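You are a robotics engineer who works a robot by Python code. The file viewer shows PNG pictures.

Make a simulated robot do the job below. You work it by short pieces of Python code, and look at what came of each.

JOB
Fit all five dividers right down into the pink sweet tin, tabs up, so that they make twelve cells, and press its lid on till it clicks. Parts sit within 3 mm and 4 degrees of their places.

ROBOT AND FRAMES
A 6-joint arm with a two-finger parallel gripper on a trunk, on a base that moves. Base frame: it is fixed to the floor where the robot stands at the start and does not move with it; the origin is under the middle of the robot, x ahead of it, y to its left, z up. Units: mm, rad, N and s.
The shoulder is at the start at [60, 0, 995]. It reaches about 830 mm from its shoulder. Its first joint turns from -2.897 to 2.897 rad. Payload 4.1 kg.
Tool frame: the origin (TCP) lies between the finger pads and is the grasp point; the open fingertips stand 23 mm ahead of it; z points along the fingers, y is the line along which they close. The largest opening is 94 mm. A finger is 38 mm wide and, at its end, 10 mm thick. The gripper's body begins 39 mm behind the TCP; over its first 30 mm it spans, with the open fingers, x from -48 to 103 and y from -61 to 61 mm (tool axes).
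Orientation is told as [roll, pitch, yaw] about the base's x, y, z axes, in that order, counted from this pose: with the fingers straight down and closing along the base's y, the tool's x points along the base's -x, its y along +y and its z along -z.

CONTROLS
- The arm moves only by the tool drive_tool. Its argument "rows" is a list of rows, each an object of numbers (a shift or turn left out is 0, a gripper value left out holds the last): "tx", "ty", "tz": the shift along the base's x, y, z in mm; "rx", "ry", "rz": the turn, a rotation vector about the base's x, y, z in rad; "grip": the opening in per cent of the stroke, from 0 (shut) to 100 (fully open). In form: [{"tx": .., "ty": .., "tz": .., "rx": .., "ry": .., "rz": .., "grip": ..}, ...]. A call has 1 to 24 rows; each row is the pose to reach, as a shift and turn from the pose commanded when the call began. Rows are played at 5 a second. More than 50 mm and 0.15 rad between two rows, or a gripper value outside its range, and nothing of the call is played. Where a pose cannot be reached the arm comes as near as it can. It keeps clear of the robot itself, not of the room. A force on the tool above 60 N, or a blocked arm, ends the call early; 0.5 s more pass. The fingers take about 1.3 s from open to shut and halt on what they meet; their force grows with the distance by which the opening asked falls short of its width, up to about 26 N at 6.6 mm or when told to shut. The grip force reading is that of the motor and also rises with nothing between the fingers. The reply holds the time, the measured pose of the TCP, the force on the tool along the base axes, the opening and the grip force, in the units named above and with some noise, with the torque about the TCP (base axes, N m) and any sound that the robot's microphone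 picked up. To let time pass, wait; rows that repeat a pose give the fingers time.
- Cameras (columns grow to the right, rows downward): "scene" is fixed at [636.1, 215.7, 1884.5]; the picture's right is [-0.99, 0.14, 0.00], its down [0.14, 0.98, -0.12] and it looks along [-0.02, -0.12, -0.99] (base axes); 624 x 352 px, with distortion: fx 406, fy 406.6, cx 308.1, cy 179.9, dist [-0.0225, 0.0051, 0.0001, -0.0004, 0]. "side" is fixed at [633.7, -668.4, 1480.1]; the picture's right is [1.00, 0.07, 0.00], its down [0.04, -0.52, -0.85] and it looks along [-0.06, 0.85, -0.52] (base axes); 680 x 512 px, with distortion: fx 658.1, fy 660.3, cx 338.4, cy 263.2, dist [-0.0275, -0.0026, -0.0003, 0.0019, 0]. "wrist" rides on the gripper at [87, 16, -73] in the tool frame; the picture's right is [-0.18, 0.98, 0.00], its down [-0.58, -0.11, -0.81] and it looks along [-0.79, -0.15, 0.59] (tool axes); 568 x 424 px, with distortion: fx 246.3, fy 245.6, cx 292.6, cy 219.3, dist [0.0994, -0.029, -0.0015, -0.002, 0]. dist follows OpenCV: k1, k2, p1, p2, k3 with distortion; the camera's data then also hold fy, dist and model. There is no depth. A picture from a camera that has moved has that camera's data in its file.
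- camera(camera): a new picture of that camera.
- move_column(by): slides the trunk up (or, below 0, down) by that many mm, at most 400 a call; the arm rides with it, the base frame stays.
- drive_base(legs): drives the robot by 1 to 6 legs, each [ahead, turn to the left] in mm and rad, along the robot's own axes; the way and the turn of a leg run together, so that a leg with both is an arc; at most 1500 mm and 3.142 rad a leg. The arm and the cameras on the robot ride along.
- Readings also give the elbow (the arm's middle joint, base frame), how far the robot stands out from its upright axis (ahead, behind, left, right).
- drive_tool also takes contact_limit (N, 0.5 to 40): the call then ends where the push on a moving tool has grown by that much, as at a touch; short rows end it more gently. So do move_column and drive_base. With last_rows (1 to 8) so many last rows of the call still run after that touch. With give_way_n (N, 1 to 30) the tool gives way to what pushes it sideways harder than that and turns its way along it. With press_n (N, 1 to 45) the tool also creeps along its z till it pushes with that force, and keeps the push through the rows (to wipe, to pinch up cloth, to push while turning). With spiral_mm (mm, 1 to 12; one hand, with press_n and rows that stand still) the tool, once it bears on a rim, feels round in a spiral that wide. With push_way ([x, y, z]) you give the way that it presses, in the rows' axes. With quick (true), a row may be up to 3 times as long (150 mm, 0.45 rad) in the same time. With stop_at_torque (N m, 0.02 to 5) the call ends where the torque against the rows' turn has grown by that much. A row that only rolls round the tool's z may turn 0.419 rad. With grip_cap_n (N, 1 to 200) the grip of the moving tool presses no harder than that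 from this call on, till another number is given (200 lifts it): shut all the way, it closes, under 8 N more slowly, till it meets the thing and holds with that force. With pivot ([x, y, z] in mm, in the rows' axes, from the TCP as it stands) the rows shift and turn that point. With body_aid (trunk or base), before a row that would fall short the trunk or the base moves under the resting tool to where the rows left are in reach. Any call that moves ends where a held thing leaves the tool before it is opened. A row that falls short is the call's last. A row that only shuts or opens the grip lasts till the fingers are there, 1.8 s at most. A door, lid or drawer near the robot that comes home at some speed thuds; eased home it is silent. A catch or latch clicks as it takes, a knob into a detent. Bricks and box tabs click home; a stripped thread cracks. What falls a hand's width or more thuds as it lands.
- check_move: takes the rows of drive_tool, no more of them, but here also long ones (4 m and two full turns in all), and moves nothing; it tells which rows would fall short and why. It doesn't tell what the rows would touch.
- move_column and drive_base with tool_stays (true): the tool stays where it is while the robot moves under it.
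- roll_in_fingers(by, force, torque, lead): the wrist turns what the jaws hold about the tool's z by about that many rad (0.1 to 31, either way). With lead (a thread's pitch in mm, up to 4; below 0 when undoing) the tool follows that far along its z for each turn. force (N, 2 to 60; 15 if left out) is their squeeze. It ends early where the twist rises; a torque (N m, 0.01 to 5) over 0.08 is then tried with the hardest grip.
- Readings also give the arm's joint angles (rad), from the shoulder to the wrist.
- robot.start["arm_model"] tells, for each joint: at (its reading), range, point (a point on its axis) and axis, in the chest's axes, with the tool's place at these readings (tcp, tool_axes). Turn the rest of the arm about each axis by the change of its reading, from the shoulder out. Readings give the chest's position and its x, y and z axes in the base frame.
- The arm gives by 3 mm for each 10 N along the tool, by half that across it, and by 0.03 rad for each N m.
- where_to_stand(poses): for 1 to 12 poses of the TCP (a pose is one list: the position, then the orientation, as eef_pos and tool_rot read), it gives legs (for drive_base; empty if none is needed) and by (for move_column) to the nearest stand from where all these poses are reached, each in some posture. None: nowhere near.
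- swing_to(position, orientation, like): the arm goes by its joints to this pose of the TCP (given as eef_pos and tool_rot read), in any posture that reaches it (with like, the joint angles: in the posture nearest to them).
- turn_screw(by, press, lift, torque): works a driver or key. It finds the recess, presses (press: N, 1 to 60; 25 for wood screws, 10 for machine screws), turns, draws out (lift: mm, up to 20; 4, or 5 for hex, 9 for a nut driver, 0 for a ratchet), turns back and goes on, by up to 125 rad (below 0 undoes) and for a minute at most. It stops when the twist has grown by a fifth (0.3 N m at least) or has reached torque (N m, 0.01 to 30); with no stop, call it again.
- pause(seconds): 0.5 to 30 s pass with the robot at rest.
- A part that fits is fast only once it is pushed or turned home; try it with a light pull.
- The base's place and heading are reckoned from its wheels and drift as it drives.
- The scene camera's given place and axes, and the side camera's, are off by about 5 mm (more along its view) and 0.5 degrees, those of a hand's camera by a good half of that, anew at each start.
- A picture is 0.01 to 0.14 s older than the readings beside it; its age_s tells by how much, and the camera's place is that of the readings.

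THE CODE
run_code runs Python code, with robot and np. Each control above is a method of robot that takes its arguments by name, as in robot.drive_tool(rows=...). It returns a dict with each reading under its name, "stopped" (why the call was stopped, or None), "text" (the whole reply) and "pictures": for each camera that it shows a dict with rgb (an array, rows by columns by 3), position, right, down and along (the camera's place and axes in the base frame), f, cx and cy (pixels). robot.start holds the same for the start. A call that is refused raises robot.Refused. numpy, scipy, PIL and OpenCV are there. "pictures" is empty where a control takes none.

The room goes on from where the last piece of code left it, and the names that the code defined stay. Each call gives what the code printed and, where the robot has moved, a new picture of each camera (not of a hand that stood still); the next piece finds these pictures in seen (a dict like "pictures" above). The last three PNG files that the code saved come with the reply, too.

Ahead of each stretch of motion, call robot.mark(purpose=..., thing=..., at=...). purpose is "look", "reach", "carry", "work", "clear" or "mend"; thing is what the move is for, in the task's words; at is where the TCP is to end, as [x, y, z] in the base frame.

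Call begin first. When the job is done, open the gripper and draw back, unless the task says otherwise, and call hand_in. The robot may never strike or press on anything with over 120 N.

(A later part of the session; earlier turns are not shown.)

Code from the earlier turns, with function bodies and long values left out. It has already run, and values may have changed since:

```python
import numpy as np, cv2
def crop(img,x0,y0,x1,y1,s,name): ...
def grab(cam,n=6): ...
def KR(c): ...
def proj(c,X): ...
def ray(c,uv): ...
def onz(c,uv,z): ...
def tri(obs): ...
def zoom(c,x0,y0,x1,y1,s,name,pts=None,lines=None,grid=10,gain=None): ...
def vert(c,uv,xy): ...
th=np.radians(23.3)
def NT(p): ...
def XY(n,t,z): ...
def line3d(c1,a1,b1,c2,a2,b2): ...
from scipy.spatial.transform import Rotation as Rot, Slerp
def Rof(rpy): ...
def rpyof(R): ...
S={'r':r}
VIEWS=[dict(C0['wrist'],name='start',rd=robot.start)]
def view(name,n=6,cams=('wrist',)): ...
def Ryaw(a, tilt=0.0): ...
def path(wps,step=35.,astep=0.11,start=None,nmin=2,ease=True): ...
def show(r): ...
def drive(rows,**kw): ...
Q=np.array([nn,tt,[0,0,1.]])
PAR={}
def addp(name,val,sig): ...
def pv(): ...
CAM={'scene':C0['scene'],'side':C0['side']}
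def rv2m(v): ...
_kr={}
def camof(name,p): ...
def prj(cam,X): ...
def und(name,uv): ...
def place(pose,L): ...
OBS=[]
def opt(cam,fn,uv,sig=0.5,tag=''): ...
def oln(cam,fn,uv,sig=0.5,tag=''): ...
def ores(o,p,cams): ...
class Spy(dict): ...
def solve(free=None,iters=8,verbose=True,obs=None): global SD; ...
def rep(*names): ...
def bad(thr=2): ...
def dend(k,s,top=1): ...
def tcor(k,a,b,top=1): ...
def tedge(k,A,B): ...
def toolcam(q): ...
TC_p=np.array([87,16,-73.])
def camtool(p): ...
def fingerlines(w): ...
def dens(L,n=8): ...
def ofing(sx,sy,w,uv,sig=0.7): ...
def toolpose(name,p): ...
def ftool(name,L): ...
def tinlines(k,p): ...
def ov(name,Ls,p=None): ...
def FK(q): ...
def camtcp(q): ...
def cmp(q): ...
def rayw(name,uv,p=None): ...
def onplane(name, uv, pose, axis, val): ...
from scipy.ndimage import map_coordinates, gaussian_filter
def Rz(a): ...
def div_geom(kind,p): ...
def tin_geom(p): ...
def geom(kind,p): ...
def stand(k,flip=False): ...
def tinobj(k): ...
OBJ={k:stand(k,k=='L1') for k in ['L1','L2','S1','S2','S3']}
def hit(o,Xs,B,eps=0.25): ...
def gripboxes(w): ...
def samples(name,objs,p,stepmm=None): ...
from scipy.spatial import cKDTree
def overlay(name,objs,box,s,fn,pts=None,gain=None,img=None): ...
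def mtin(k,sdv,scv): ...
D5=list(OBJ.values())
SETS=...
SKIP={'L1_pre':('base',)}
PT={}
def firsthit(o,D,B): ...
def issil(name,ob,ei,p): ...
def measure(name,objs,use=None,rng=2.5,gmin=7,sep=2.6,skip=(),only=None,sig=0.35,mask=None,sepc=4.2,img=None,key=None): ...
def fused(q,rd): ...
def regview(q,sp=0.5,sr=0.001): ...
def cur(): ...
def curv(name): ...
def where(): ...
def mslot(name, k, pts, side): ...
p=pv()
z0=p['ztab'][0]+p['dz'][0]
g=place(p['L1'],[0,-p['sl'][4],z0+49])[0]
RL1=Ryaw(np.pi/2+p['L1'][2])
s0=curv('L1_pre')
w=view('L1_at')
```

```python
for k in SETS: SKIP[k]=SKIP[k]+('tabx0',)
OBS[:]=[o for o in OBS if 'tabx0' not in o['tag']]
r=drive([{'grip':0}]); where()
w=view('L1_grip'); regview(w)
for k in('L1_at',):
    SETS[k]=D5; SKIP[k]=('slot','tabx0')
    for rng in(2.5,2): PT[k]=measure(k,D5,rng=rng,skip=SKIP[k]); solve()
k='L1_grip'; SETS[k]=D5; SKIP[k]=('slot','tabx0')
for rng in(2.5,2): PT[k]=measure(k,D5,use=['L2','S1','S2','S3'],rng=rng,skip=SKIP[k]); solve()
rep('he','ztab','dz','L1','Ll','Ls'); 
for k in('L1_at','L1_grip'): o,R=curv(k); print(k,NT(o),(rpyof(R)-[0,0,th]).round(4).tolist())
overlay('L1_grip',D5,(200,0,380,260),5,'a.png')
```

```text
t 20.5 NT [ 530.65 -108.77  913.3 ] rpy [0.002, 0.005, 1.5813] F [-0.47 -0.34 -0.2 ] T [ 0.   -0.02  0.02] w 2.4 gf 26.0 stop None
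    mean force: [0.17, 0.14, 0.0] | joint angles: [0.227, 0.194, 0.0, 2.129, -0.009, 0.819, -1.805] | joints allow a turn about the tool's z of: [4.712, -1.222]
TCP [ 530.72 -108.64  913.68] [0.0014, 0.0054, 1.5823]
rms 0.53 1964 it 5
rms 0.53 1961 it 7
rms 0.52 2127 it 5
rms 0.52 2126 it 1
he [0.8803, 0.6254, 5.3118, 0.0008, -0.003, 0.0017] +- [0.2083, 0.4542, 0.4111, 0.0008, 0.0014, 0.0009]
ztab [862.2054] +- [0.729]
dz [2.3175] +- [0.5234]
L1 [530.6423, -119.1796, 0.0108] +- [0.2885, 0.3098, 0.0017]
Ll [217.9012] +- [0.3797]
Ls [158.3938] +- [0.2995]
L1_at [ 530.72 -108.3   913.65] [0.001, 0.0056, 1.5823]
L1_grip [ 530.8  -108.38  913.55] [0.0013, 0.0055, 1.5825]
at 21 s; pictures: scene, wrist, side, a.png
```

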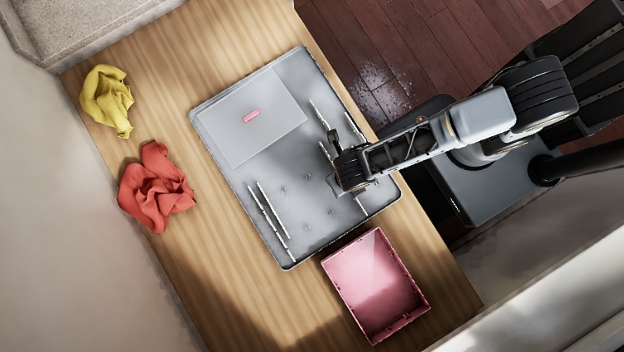

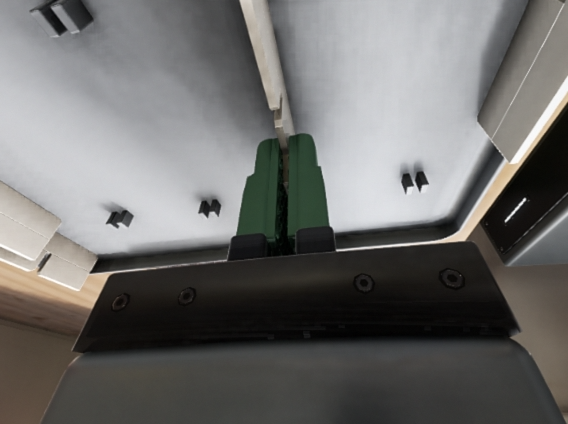

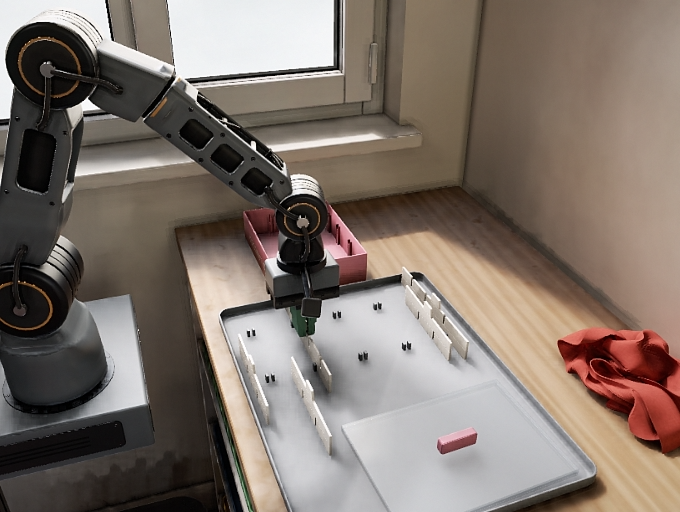

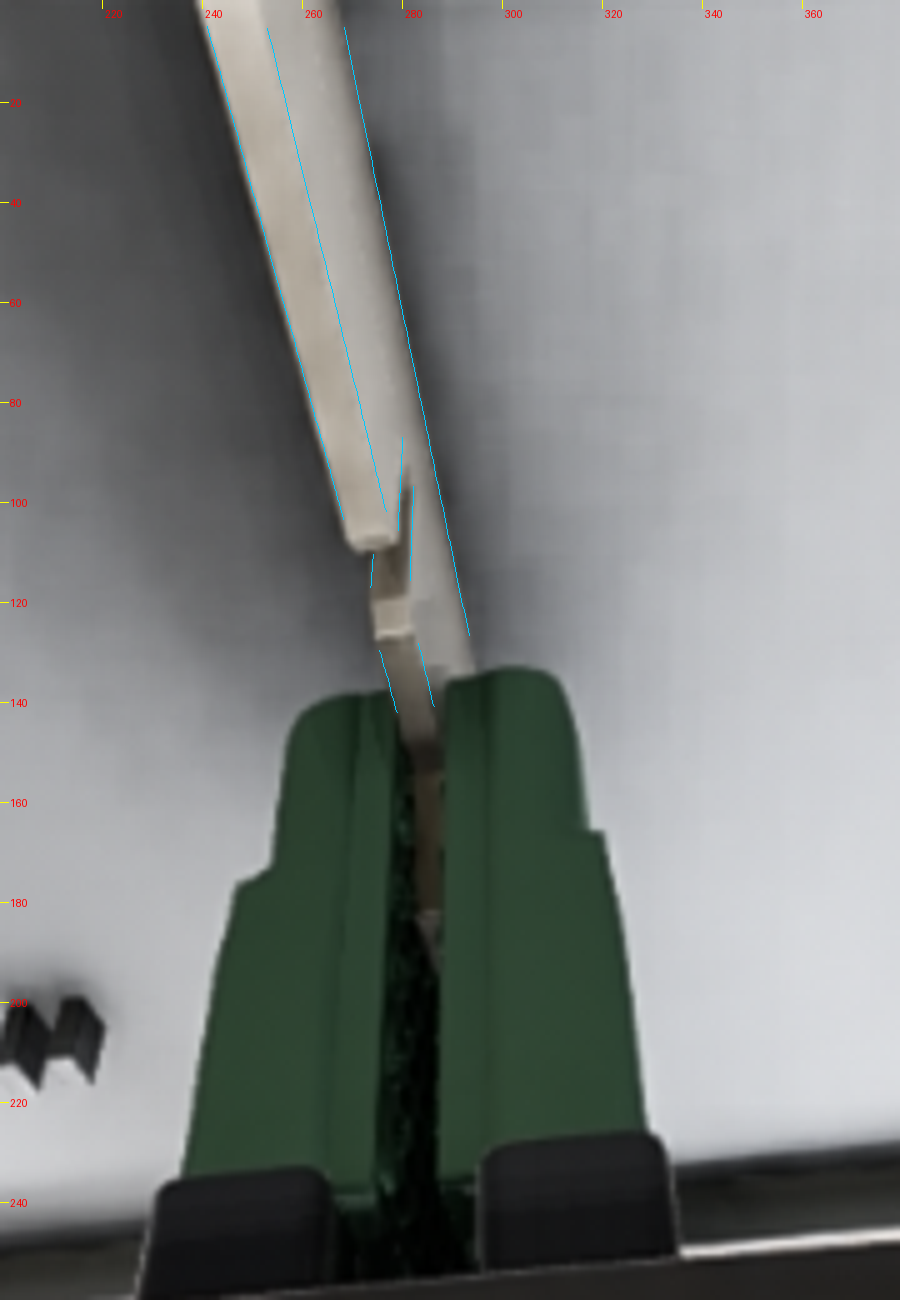

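```python
def inhand(k,vname):
    p=pv(); o,R=OBJ[k][1](p); ot,Rt=toolpose(vname,p); h=Rt.T@(o-ot); Rh=Rt.T@R
    # the pads square it up: keep only the turn about the closing axis
    xs=np.sign(Rh[1,0]); X_=np.array([0,xs,0.]); Z_=Rh[:,2].copy(); Z_[1]=0; Z_/=np.linalg.norm(Z_)
    R2=np.c_[X_,np.cross(Z_,X_),Z_]; print('in hand',h,Rot.from_matrix(R2.T@Rh).as_rotvec().round(4),'lean',Z_.round(4).tolist()); h[1]=0
    return h,R2
def toolfor(H,o,R):
    Rt=R@H[1].T; return Q.T@(o-Rt@H[0]),Q.T@Rt
def slotpose(tk,which,up=0,p=None):
    p=p or pv(); T=p[tk]
    if which[0]=='L': loc=[which[1]*p['sl'][3],0,0]; a=0
    else: loc=[0,p['sl'][which[1]],0]; a=which[2]
    o=place(T,loc)[0]; o[2]=p['ztab'][0]+p['tw'][1]+up; return o,Rz(T[2]+a)
H=inhand('L1','L1_grip')
Pe,Re=toolfor(H,*slotpose('T3',('L',-1))); print(NT(Pe),rpyof(Re)-[0,0,th])
s0=curv('L1_grip'); g0=NT(s0[0])
robot.mark(purpose='carry',thing='first long divider',at=Pe.tolist())
rows=path([(s0[0]+[0,0,25],RL1),(s0[0]+[0,0,62],RL1),(XY(535,-85,992),Ryaw(1.2)),(XY(555,20,995),Ryaw(0))],step=25,astep=0.135,start=s0)
print(len(rows),robot.check_move(rows=rows)['text'])
r=drive(rows); where()
V=view('L1_mid',cams=('wrist','side','scene')); regview(V['wrist'])
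```

```text
in hand [10.52  0.22 49.08] [-0.  0. -0.] lean [0.0055, 0.0, -1.0]
[575.52 127.01 913.73] [ 0.    0.01 -1.56]
17 every row is in reach
t 24.3 NT [554.99  20.55 995.4 ] rpy [0.001, 0.001, 0.0023] F [-0.06  1.12  0.1 ] T [-0.04  0.02  0.  ] w 2.4 gf 25.5 stop None
    joint angles: [-0.117, 0.108, 0.0, 1.958, 0.002, 1.075, 0.11] | joints allow a turn about the tool's z of: [2.793, -2.967]
TCP [555.07  20.35 996.08] [0.0012, -0.0001, 0.0033]
at 24 s; pictures: scene, wrist, side
```

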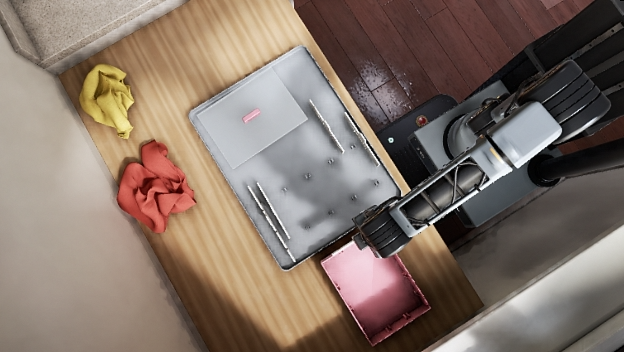

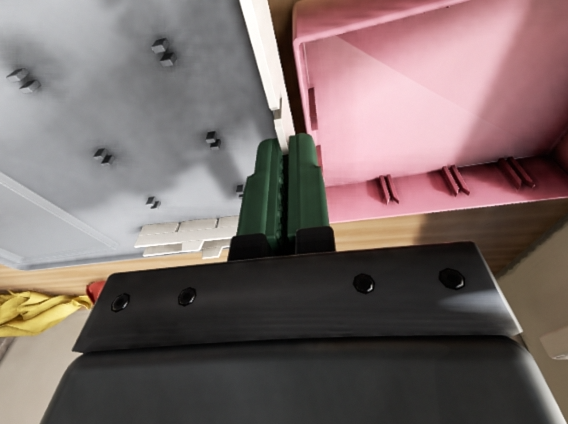

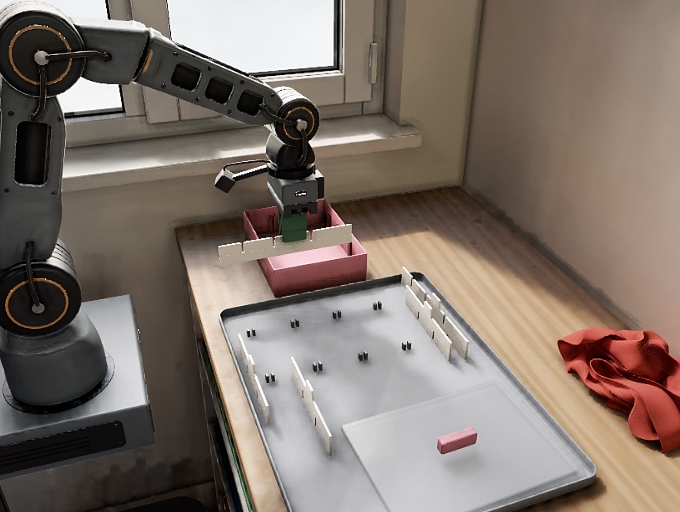

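```python
def reghand(nm,H,sig=(0.7,0.3,0.7,.003,.006,.003)):
    addp(nm,[0]*6,sig); HAND[nm]=H
HAND={}
def handH(nm,p): e=p[nm]; H=HAND[nm]; return H[0]+e[:3],rv2m(e[3:])@H[1]
def held(kind,nm,vname):
    def f(p):
        ot,Rt=toolpose(vname,p); h,Rh=handH(nm,p); return ot+Rt@h,Rt@Rh
    return (kind,f,nm)
reghand('hL1',H)
rest=[OBJ[k] for k in('L2','S1','S2','S3')]
k='L1_mid'; SETS[k]=rest+[tinobj('T3'),held('L','hL1',k)]; SKIP[k]=('slot','tabx0')
SETS['L1_grip']=rest+[held('L','hL1','L1_grip')]
OBS[:]=[o for o in OBS if not(o.get('cam')=='L1_grip')]
for rng in(3,2.2,2):
    for k in('L1_mid','L1_grip'): PT[k]=measure(k,SETS[k],rng=rng,skip=SKIP[k])
    PT['s']=measure('side',[held('L','hL1','L1_mid')],rng=1.5,img=V['side'],key='L1_mid',only=('bot','end','top'),mask=lambda uv:not(278<uv[0]<310 and uv[1]<245),sig=0.4)
    solve()
rep('he','side','ztab','dz','hd','sl','Ll','Ls','tin','tw','rib','T3','hL1'); bad(1.7)
overlay('L1_mid',SETS['L1_mid'],(230,0,568,240),4,'a.png',PT['L1_mid'])
overlay('side',[held('L','hL1','L1_mid'),tinobj('T3')],(210,190,380,305),8,'b.png',PT['s'],img=V['side'])
```

```text
rms 0.63 2601 it 7
rms 0.5 2548 it 7
rms 0.51 2592 it 2
he [0.9111, 0.6929, 5.2252, 0.0003, -0.0034, 0.0017] +- [0.1888, 0.4066, 0.3794, 0.0008, 0.0012, 0.0008]
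side [-2.12, 3.2311, -4.7654, 0.0069, 0.0068, -0.0023] +- [1.7882, 1.5096, 1.5967, 0.0016, 0.0018, 0.0012]
ztab [862.7237] +- [0.6438]
dz [1.6919] +- [0.4699]
hd [33.9355] +- [0.0814]
sl [-39.9279, 21.6842, 71.4194, 27.1062, -9.6422] +- [0.2004, 0.2089, 0.2746, 0.181, 0.1906]
Ll [217.9736] +- [0.3623]
Ls [158.3644] +- [0.2881]
tin [163.864, 224.4373, 53.8481] +- [0.4222, 0.6092, 0.295]
tw [2.5488, 2.5] +- [0.0686, 1.0]
rib [4.9977, 3.8012, 3.6253] +- [0.2079, 0.0773, 0.0552]
T3 [603.4811, 138.0377, 0.0037] +- [0.5065, 0.4948, 0.002]
hL1 [-0.5893, 0.0384, 0.2839, 0.001, -0.0, -0.0002] +- [0.4731, 0.1416, 0.4935, 0.0019, 0.0046, 0.0018]
bad None fing [0.4 2.1]
bad start L1slot [-1.3 -0.7]
bad start L1slot [-1.3  0.6]
bad tin_moved L1slot [1.6 0.7]
bad L1_at L1:tabv [ 0.9 -1.   0.9  0.9  0.8]
bad L1_at L1:tabx [-1.  -0.8]
bad L1_at L1:tabx [0.8 0.4]
bad L1_mid L2:end [ 1.4 -0.3]
at 24 s; pictures: a.png, b.png
```

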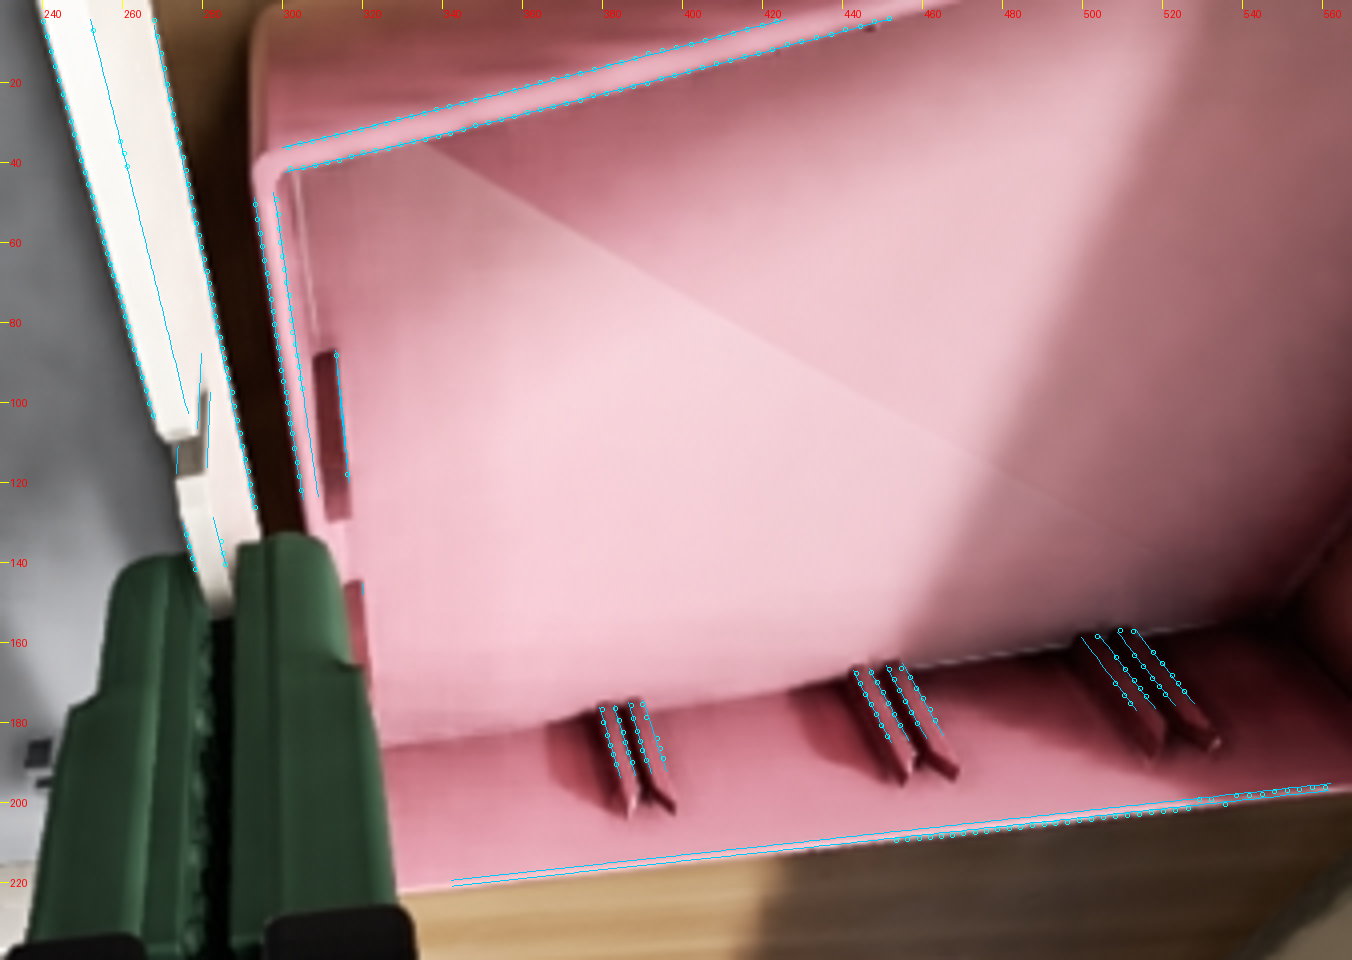

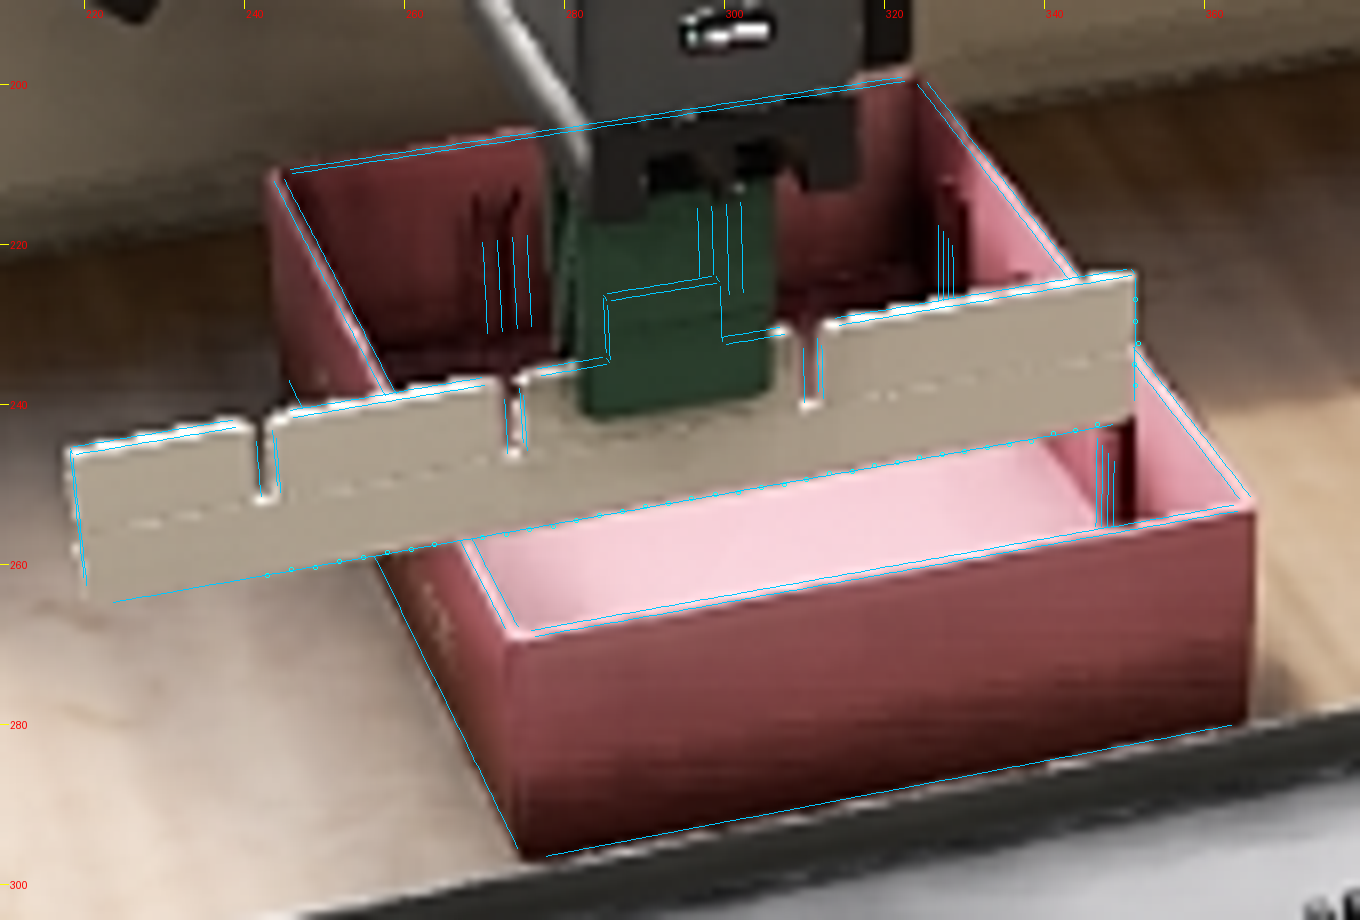

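```python
Pe,Re=toolfor(handH('hL1',pv()),*slotpose('T3',('L',-1),up=61)); print(NT(Pe),rpyof(Re)-[0,0,th])
s0=curv('L1_mid')
rows=path([(XY(570,95,992),Ryaw(-0.95)),(Pe,Re)],step=25,astep=0.135,start=s0)
print(len(rows),robot.check_move(rows=rows)['text'])
r=drive(rows); where()
V1=V; V=view('L1_hov',cams=('wrist','side','scene')); regview(V['wrist'])
k='L1_hov'; SETS[k]=rest+[tinobj('T3'),held('L','hL1',k)]; SKIP[k]=('slot','tabx0')
overlay(k,SETS[k],(0,0,568,280),3,'a.png')
overlay('side',SETS[k][-2:],(225,175,380,305),8,'b.png',img=V['side'])
overlay('scene',SETS[k][-2:],(310,215,445,352),8,'c.png',img=V['scene'])
```

```text
[576.32 127.73 975.53] [ 0.    0.01 -1.57]
14 every row is in reach
t 27.6 NT [573.72 128.01 974.1 ] rpy [0.001, 0.008, -1.5667] F [ 0.5  -0.11 -0.8 ] T [-0.    0.02  0.02] w 2.4 gf 25.8 stop None
    joint angles: [-0.361, 0.267, 0.0, 1.819, 0.007, 1.051, 1.923] | joints allow a turn about the tool's z of: [1.047, -4.887]
TCP [575.03 128.07 974.71] [0.0013, 0.0067, -1.5668]
at 28 s; pictures: scene, wrist, side, a.png, b.png, c.png
```

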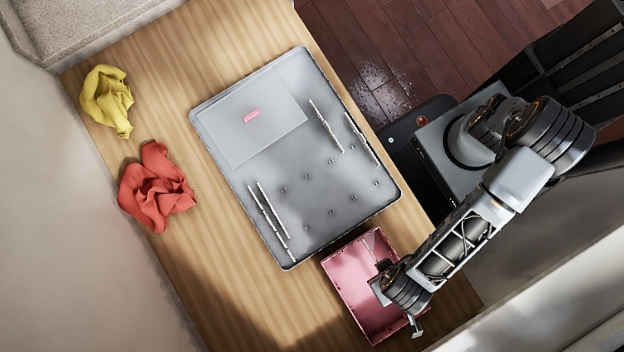

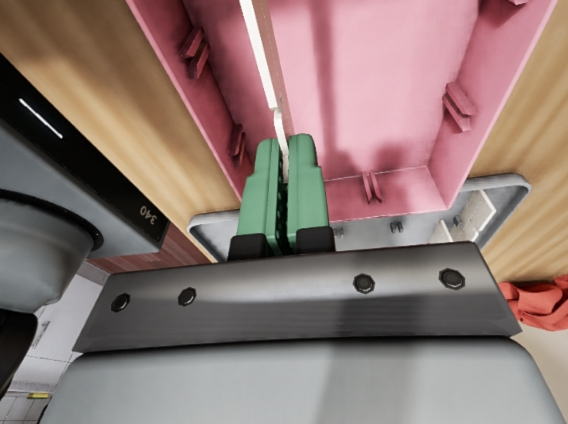

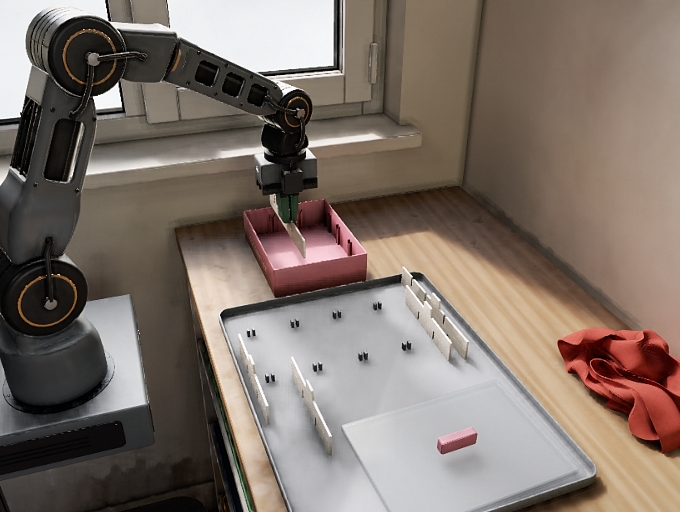

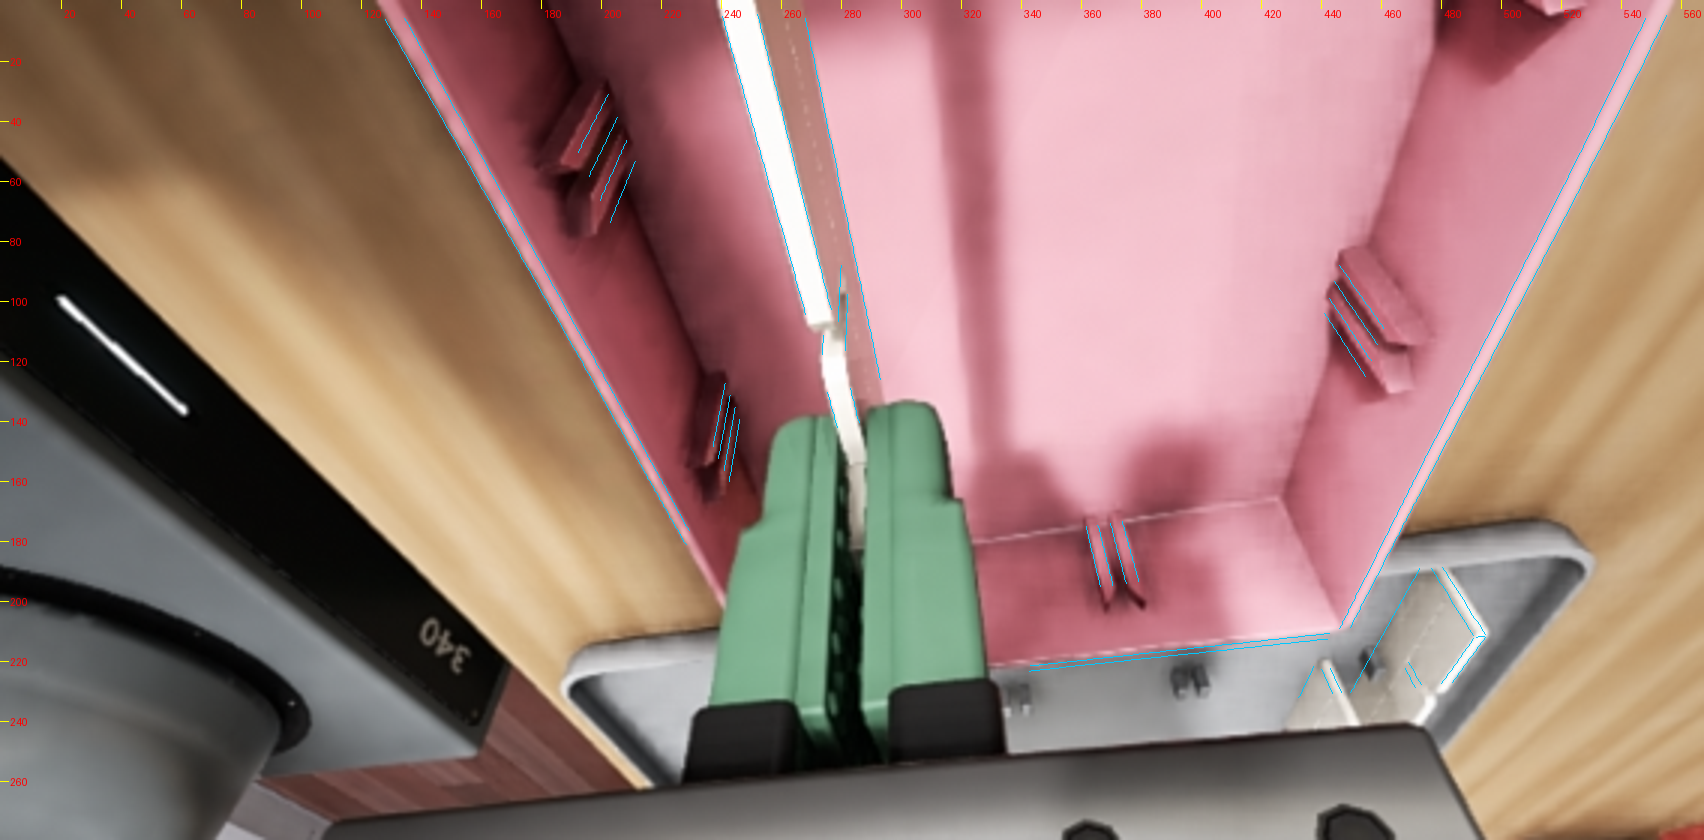

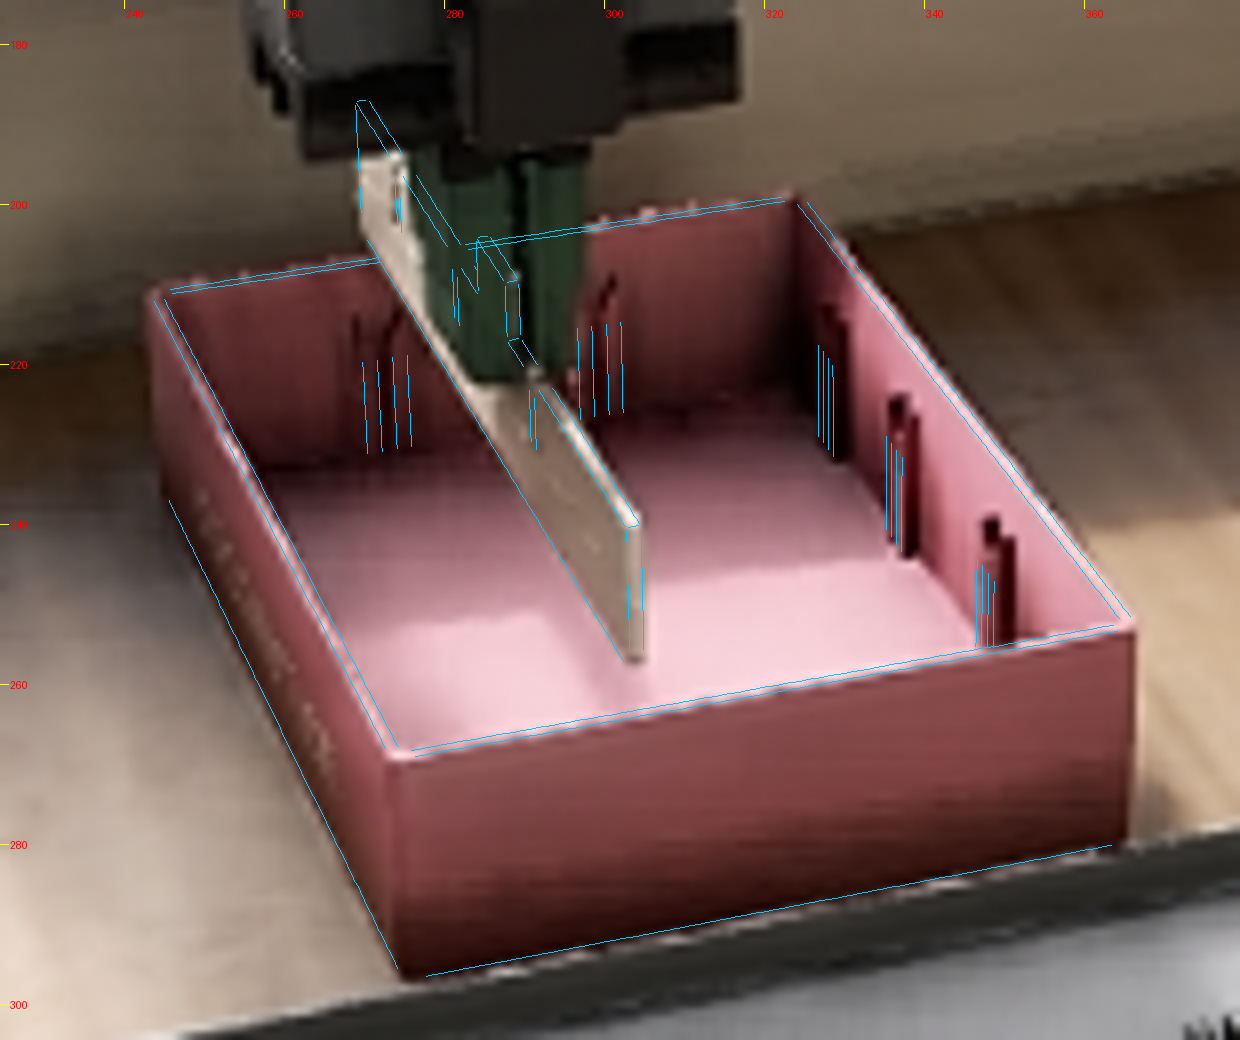

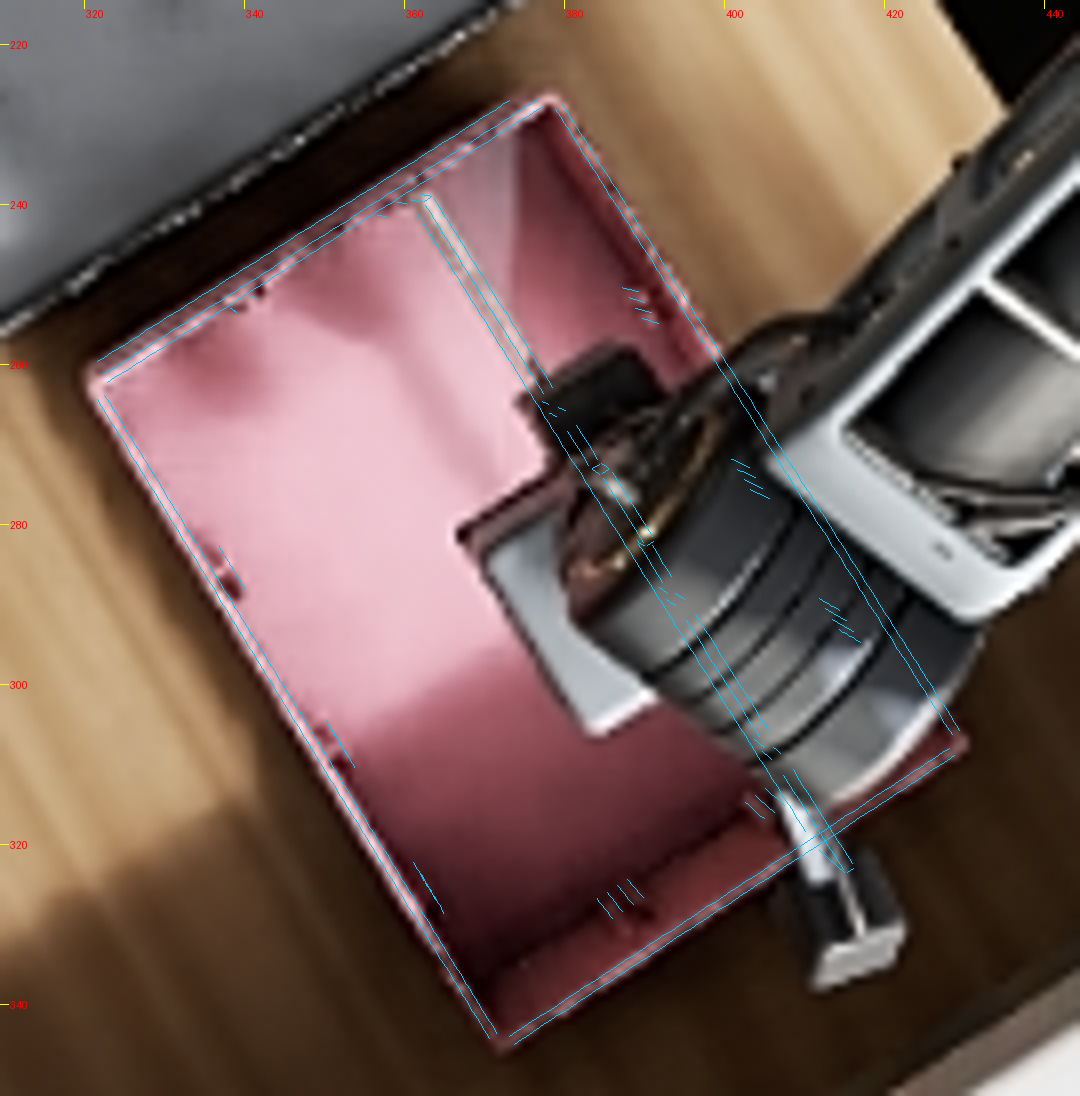

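```python
PAR['rib'][0][0]=4.2
def relerr(vname,hn,tk,which):
    p=pv(); o,R=held(which[0],hn,vname)[1](p); ot,Rt=slotpose(tk,which); print('offset in slot axes (across, along, up)',Rt.T@(o-ot),'turn',Rot.from_matrix(Rt.T@R).as_rotvec().round(4).tolist())
for it,rng in enumerate((3,2.5,2,2)):
    for k in(['L1_hov'] if it<2 else ['L1_hov','L1_mid','tin_pre','tin_pre3','tin_at']): PT[k]=measure(k,SETS[k],rng=rng,skip=SKIP[k]+(('rib',) if it==0 else ()))
    solve()
rep('he','ztab','dz','hd','sl','Ll','Ls','tin','tw','rib','T3','hL1'); bad(1.7)
relerr('L1_hov','hL1','T3',('L',-1))
for k in SETS: print(k,(PAR['v_'+k][0]-PAR['v_'+k][1]).round(4).tolist())
k='L1_hov'
overlay(k,SETS[k],(120,0,568,250),4,'a.png',PT[k])
overlay('side',SETS[k][-2:],(225,175,380,305),8,'b.png',img=V['side'])
```

```text
rms 0.51 2950 it 5
rms 0.52 3047 it 3
rms 0.5 3036 it 3
rms 0.5 3039 it 1
he [1.0129, 0.6177, 5.2546, -0.0, -0.0039, 0.0019] +- [0.1804, 0.3992, 0.3591, 0.0007, 0.0011, 0.0008]
ztab [862.1296] +- [0.6075]
dz [2.0757] +- [0.3764]
hd [33.9865] +- [0.0779]
sl [-40.0697, 21.7556, 71.6233, 26.8985, -9.5995] +- [0.1977, 0.1999, 0.2457, 0.109, 0.1892]
Ll [218.179] +- [0.347]
Ls [158.4428] +- [0.2726]
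tin [164.5175, 225.0539, 54.0548] +- [0.307, 0.5442, 0.2831]
tw [2.5204, 2.5] +- [0.0601, 1.0]
rib [5.1379, 3.7564, 3.645] +- [0.1482, 0.0664, 0.0476]
T3 [603.7027, 138.9019, 0.0032] +- [0.3339, 0.3866, 0.0014]
hL1 [-0.9421, 0.0485, 0.3478, 0.0015, -0.0, 0.0007] +- [0.4565, 0.136, 0.4854, 0.0017, 0.0045, 0.0016]
bad None fing [0.4 2.1]
bad start L1slot [-1.3 -0.7]
bad tin_moved L1slot [1.9 0.6]
bad tin_moved S3:tabv [0.8 0.4]
bad L1_at L1:tabv [ 0.9 -1.   0.9  0.9  0.8]
bad L1_at L1:tabx [-1.  -0.8]
bad L1_at L1:tabx [0.8 0.4]
bad L1_hov S3:bot [-0.8  1.   0.6]
bad L1_hov T3:rib [-1.7]
bad L1_mid L2:tabv [-1.  -0.2]
bad L1_mid L2:end [ 1.6 -0.4]
offset in slot axes (across, along, up) [-1.76 -1.78 61.13] turn [0.0003, 0.0002, -0.0002]
start [-0.0112, -0.0091, -0.0174, 0.0005, 0.0001, -0.0]
based [-0.1645, -0.2123, 0.3142, 0.0, 0.0006, -0.0013]
tin_pre [0.1723, -0.3258, 0.2701, -0.0, -0.0003, -0.0003]
tin_pre3 [0.1153, 0.3564, -0.4541, 0.0008, 0.0001, 0.0002]
tin_at [-0.1817, -0.0747, -0.0454, -0.0001, -0.0, 0.0]
tin_moved [-0.6402, 0.4233, 0.7536, -0.0004, -0.0009, -0.0002]
L1_pre [0.7681, 0.1168, -0.5963, -0.0001, 0.001, 0.0008]
L1_at [0.1055, 0.4287, -0.2207, -0.0004, -0.0001, 0.0002]
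L1_grip [0.1685, 0.3165, -0.3003, -0.0002, -0.0, 0.0002]
L1_mid [-0.2874, -0.1323, -0.0915, -0.002, -0.0, -0.0001]
L1_hov [-0.0353, -0.8509, 0.3595, -0.0008, -0.0, -0.0002]
at 28 s; pictures: a.png, b.png
```

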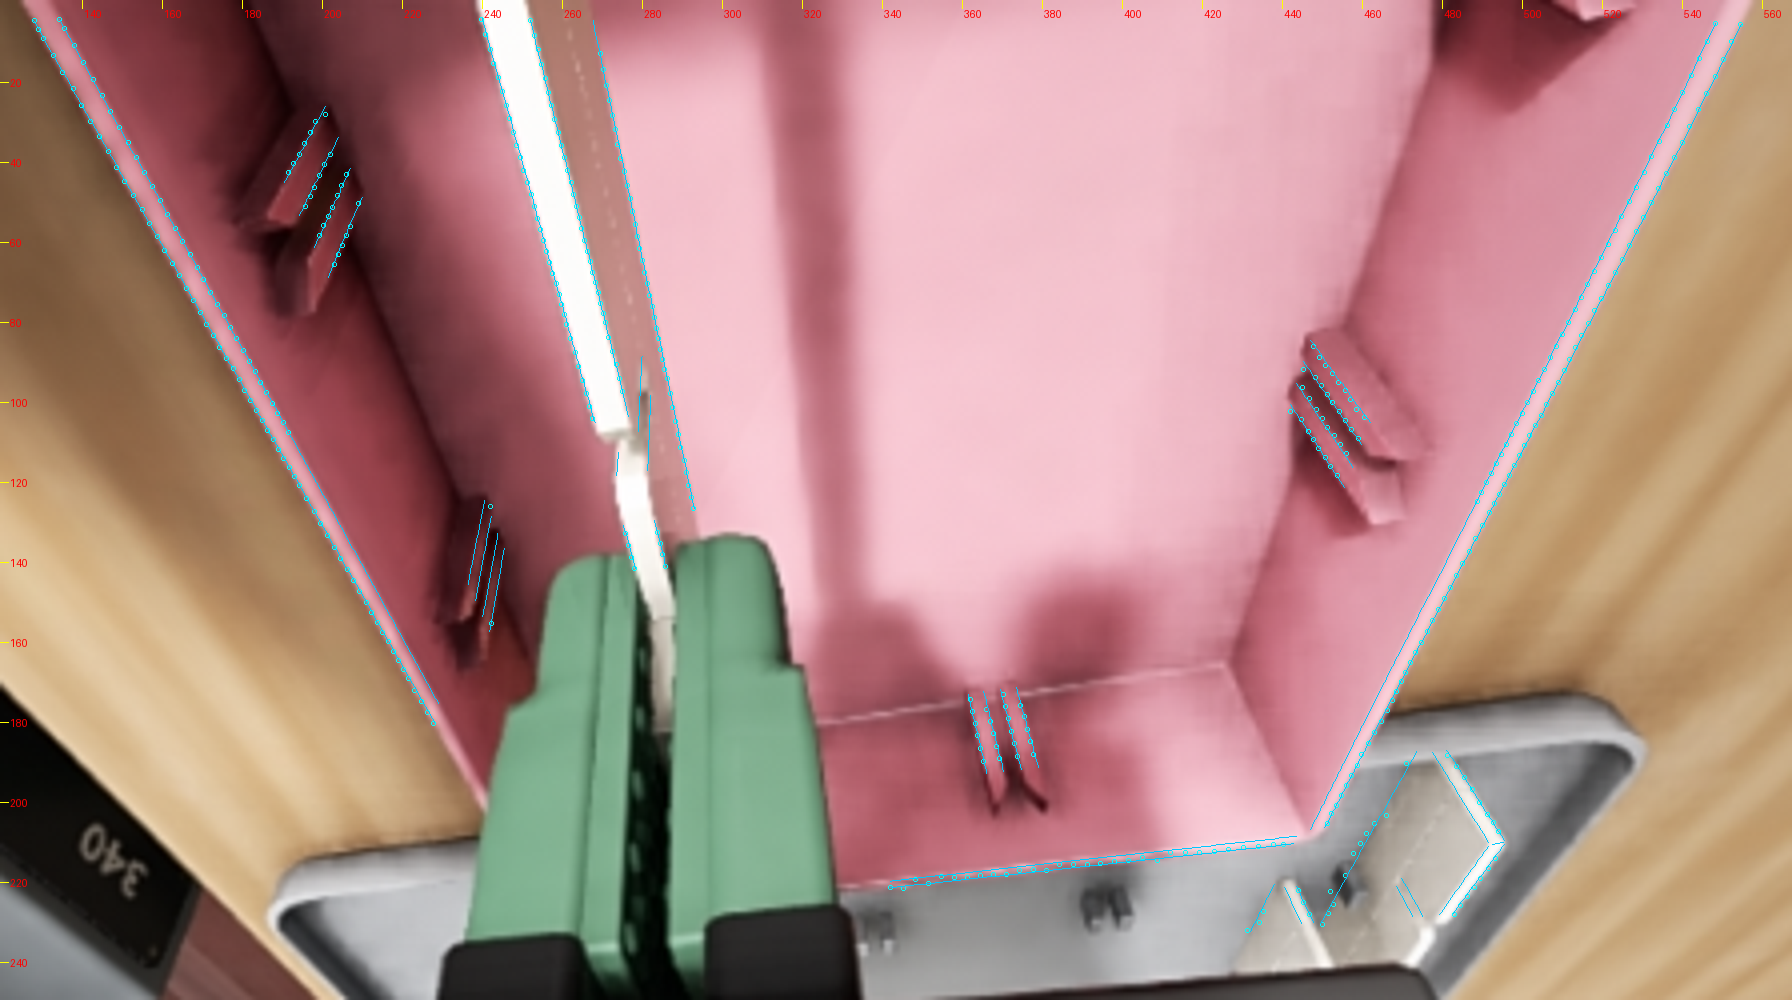

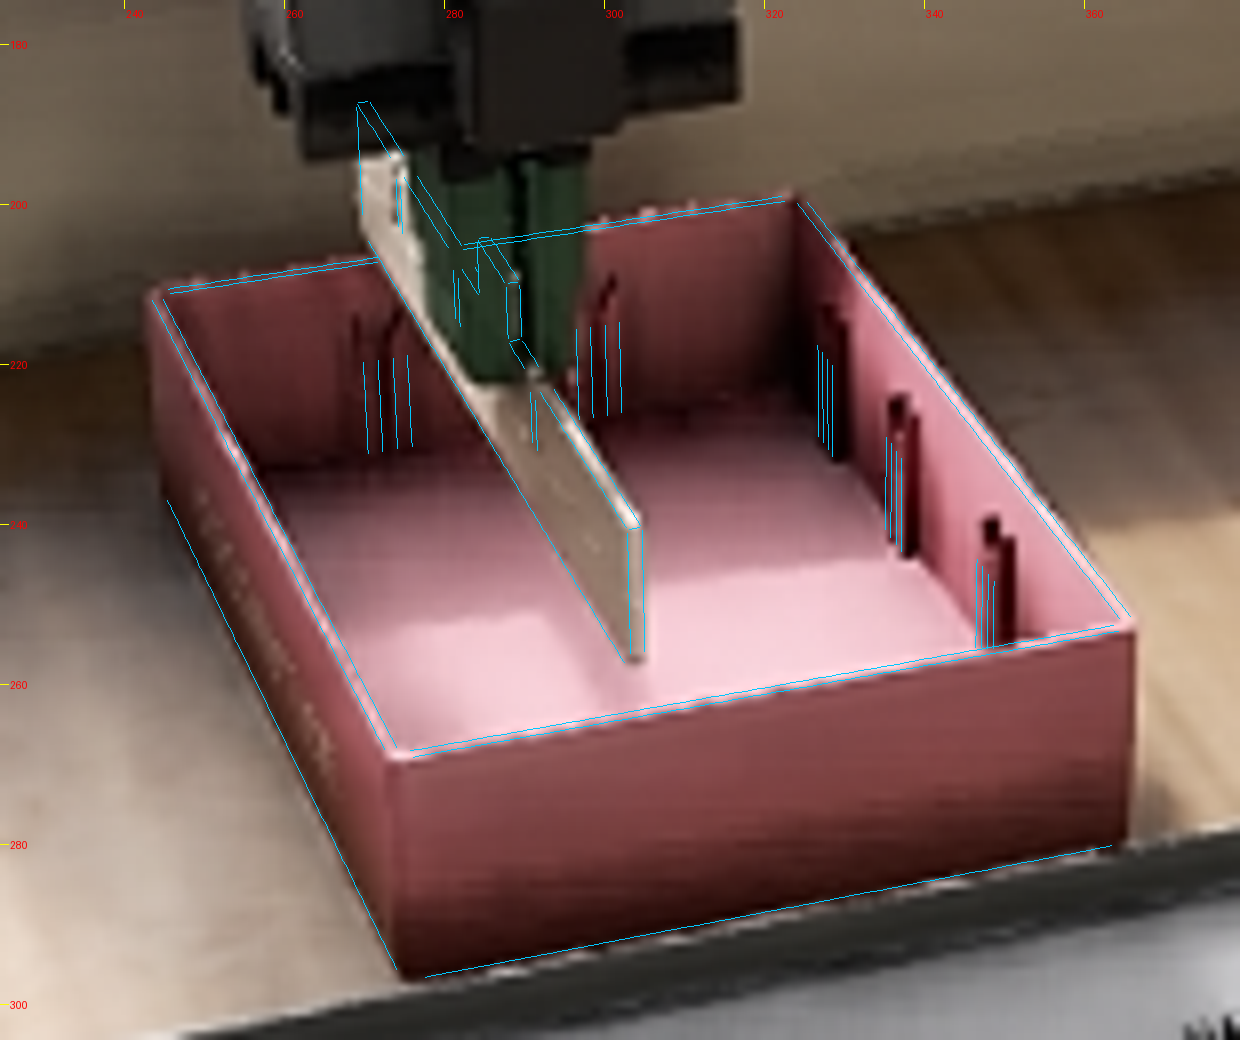

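```python
def insert_rows(vname,hn,tk,which,bias=(0,0,0),deep=-4,first=56):
    p=pv(); s0=curv(vname); Hh=handH(hn,p); wps=[]
    for up in(first,deep):
        o,R=slotpose(tk,which,up=up); wps.append(toolfor(Hh,o+R@np.array(bias,float),R))
    rows=path([wps[0]],step=10,start=s0,nmin=1,ease=False)
    d=wps[1][0]-s0[0]; base=rows[-1]; n=int(np.ceil((first-deep)/5))
    for i in range(1,n+1): rows.append(dict(base,tz=base['tz']+(d[2]-base['tz'])*i/n))
    return rows,wps[1][0]
rows,Pend=insert_rows('L1_hov','hL1','T3',('L',-1),bias=(0,-0.4,0))
print(rows[0],len(rows),NT(Pend))
robot.mark(purpose='carry',thing='first long divider',at=(Pend+[0,0,4]).tolist())
r=drive(rows,contact_limit=7); where()
V=view('L1_in',cams=('wrist','side','scene')); regview(V['wrist'])
k='L1_in'; SETS[k]=[tinobj('T3'),held('L','hL1',k)]; SKIP[k]=('slot','tabx0')
relerr('L1_in','hL1','T3',('L',-1))
overlay(k,SETS[k],(0,0,568,280),3,'a.png')
overlay('side',SETS[k][-2:],(225,175,380,305),8,'b.png',img=V['side'])
```

```text
{'tx': 1.0481220075151327, 'ty': 1.9737045619095284, 'tz': -5.131707489135465, 'rx': -0.00017831536729313578, 'ry': -0.00033819981216918517, 'rz': 0.00015123220052660433} 13 [576.72 128.56 910.01]
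t 31.0 NT [577.51 129.21 913.6 ] rpy [0.001, 0.008, -1.5647] F [-0.03  0.45  0.1 ] T [0.06 0.03 0.01] w 2.4 gf 26.5 stop stopped in row 13: the force on the tool changed by as much as was asked; the commanded pose now lies on the row's line, as far along as the tool got
    joint angles: [-0.363, 0.365, 0.0, 1.883, 0.007, 0.888, 1.922] | joints allow a turn about the tool's z of: [1.047, -4.887] | stopped in row 13: the force on the tool changed by as much as was asked; the commanded pose now lies on the row's line, as far along as the tool got
TCP [577.92 128.81 913.47] [0.002, 0.0063, -1.5642]
offset in slot axes (across, along, up) [ 1.2  -0.12 -0.53] turn [0.0007, -0.0005, 0.0026]
at 31 s; pictures: scene, wrist, side, a.png, b.png
```

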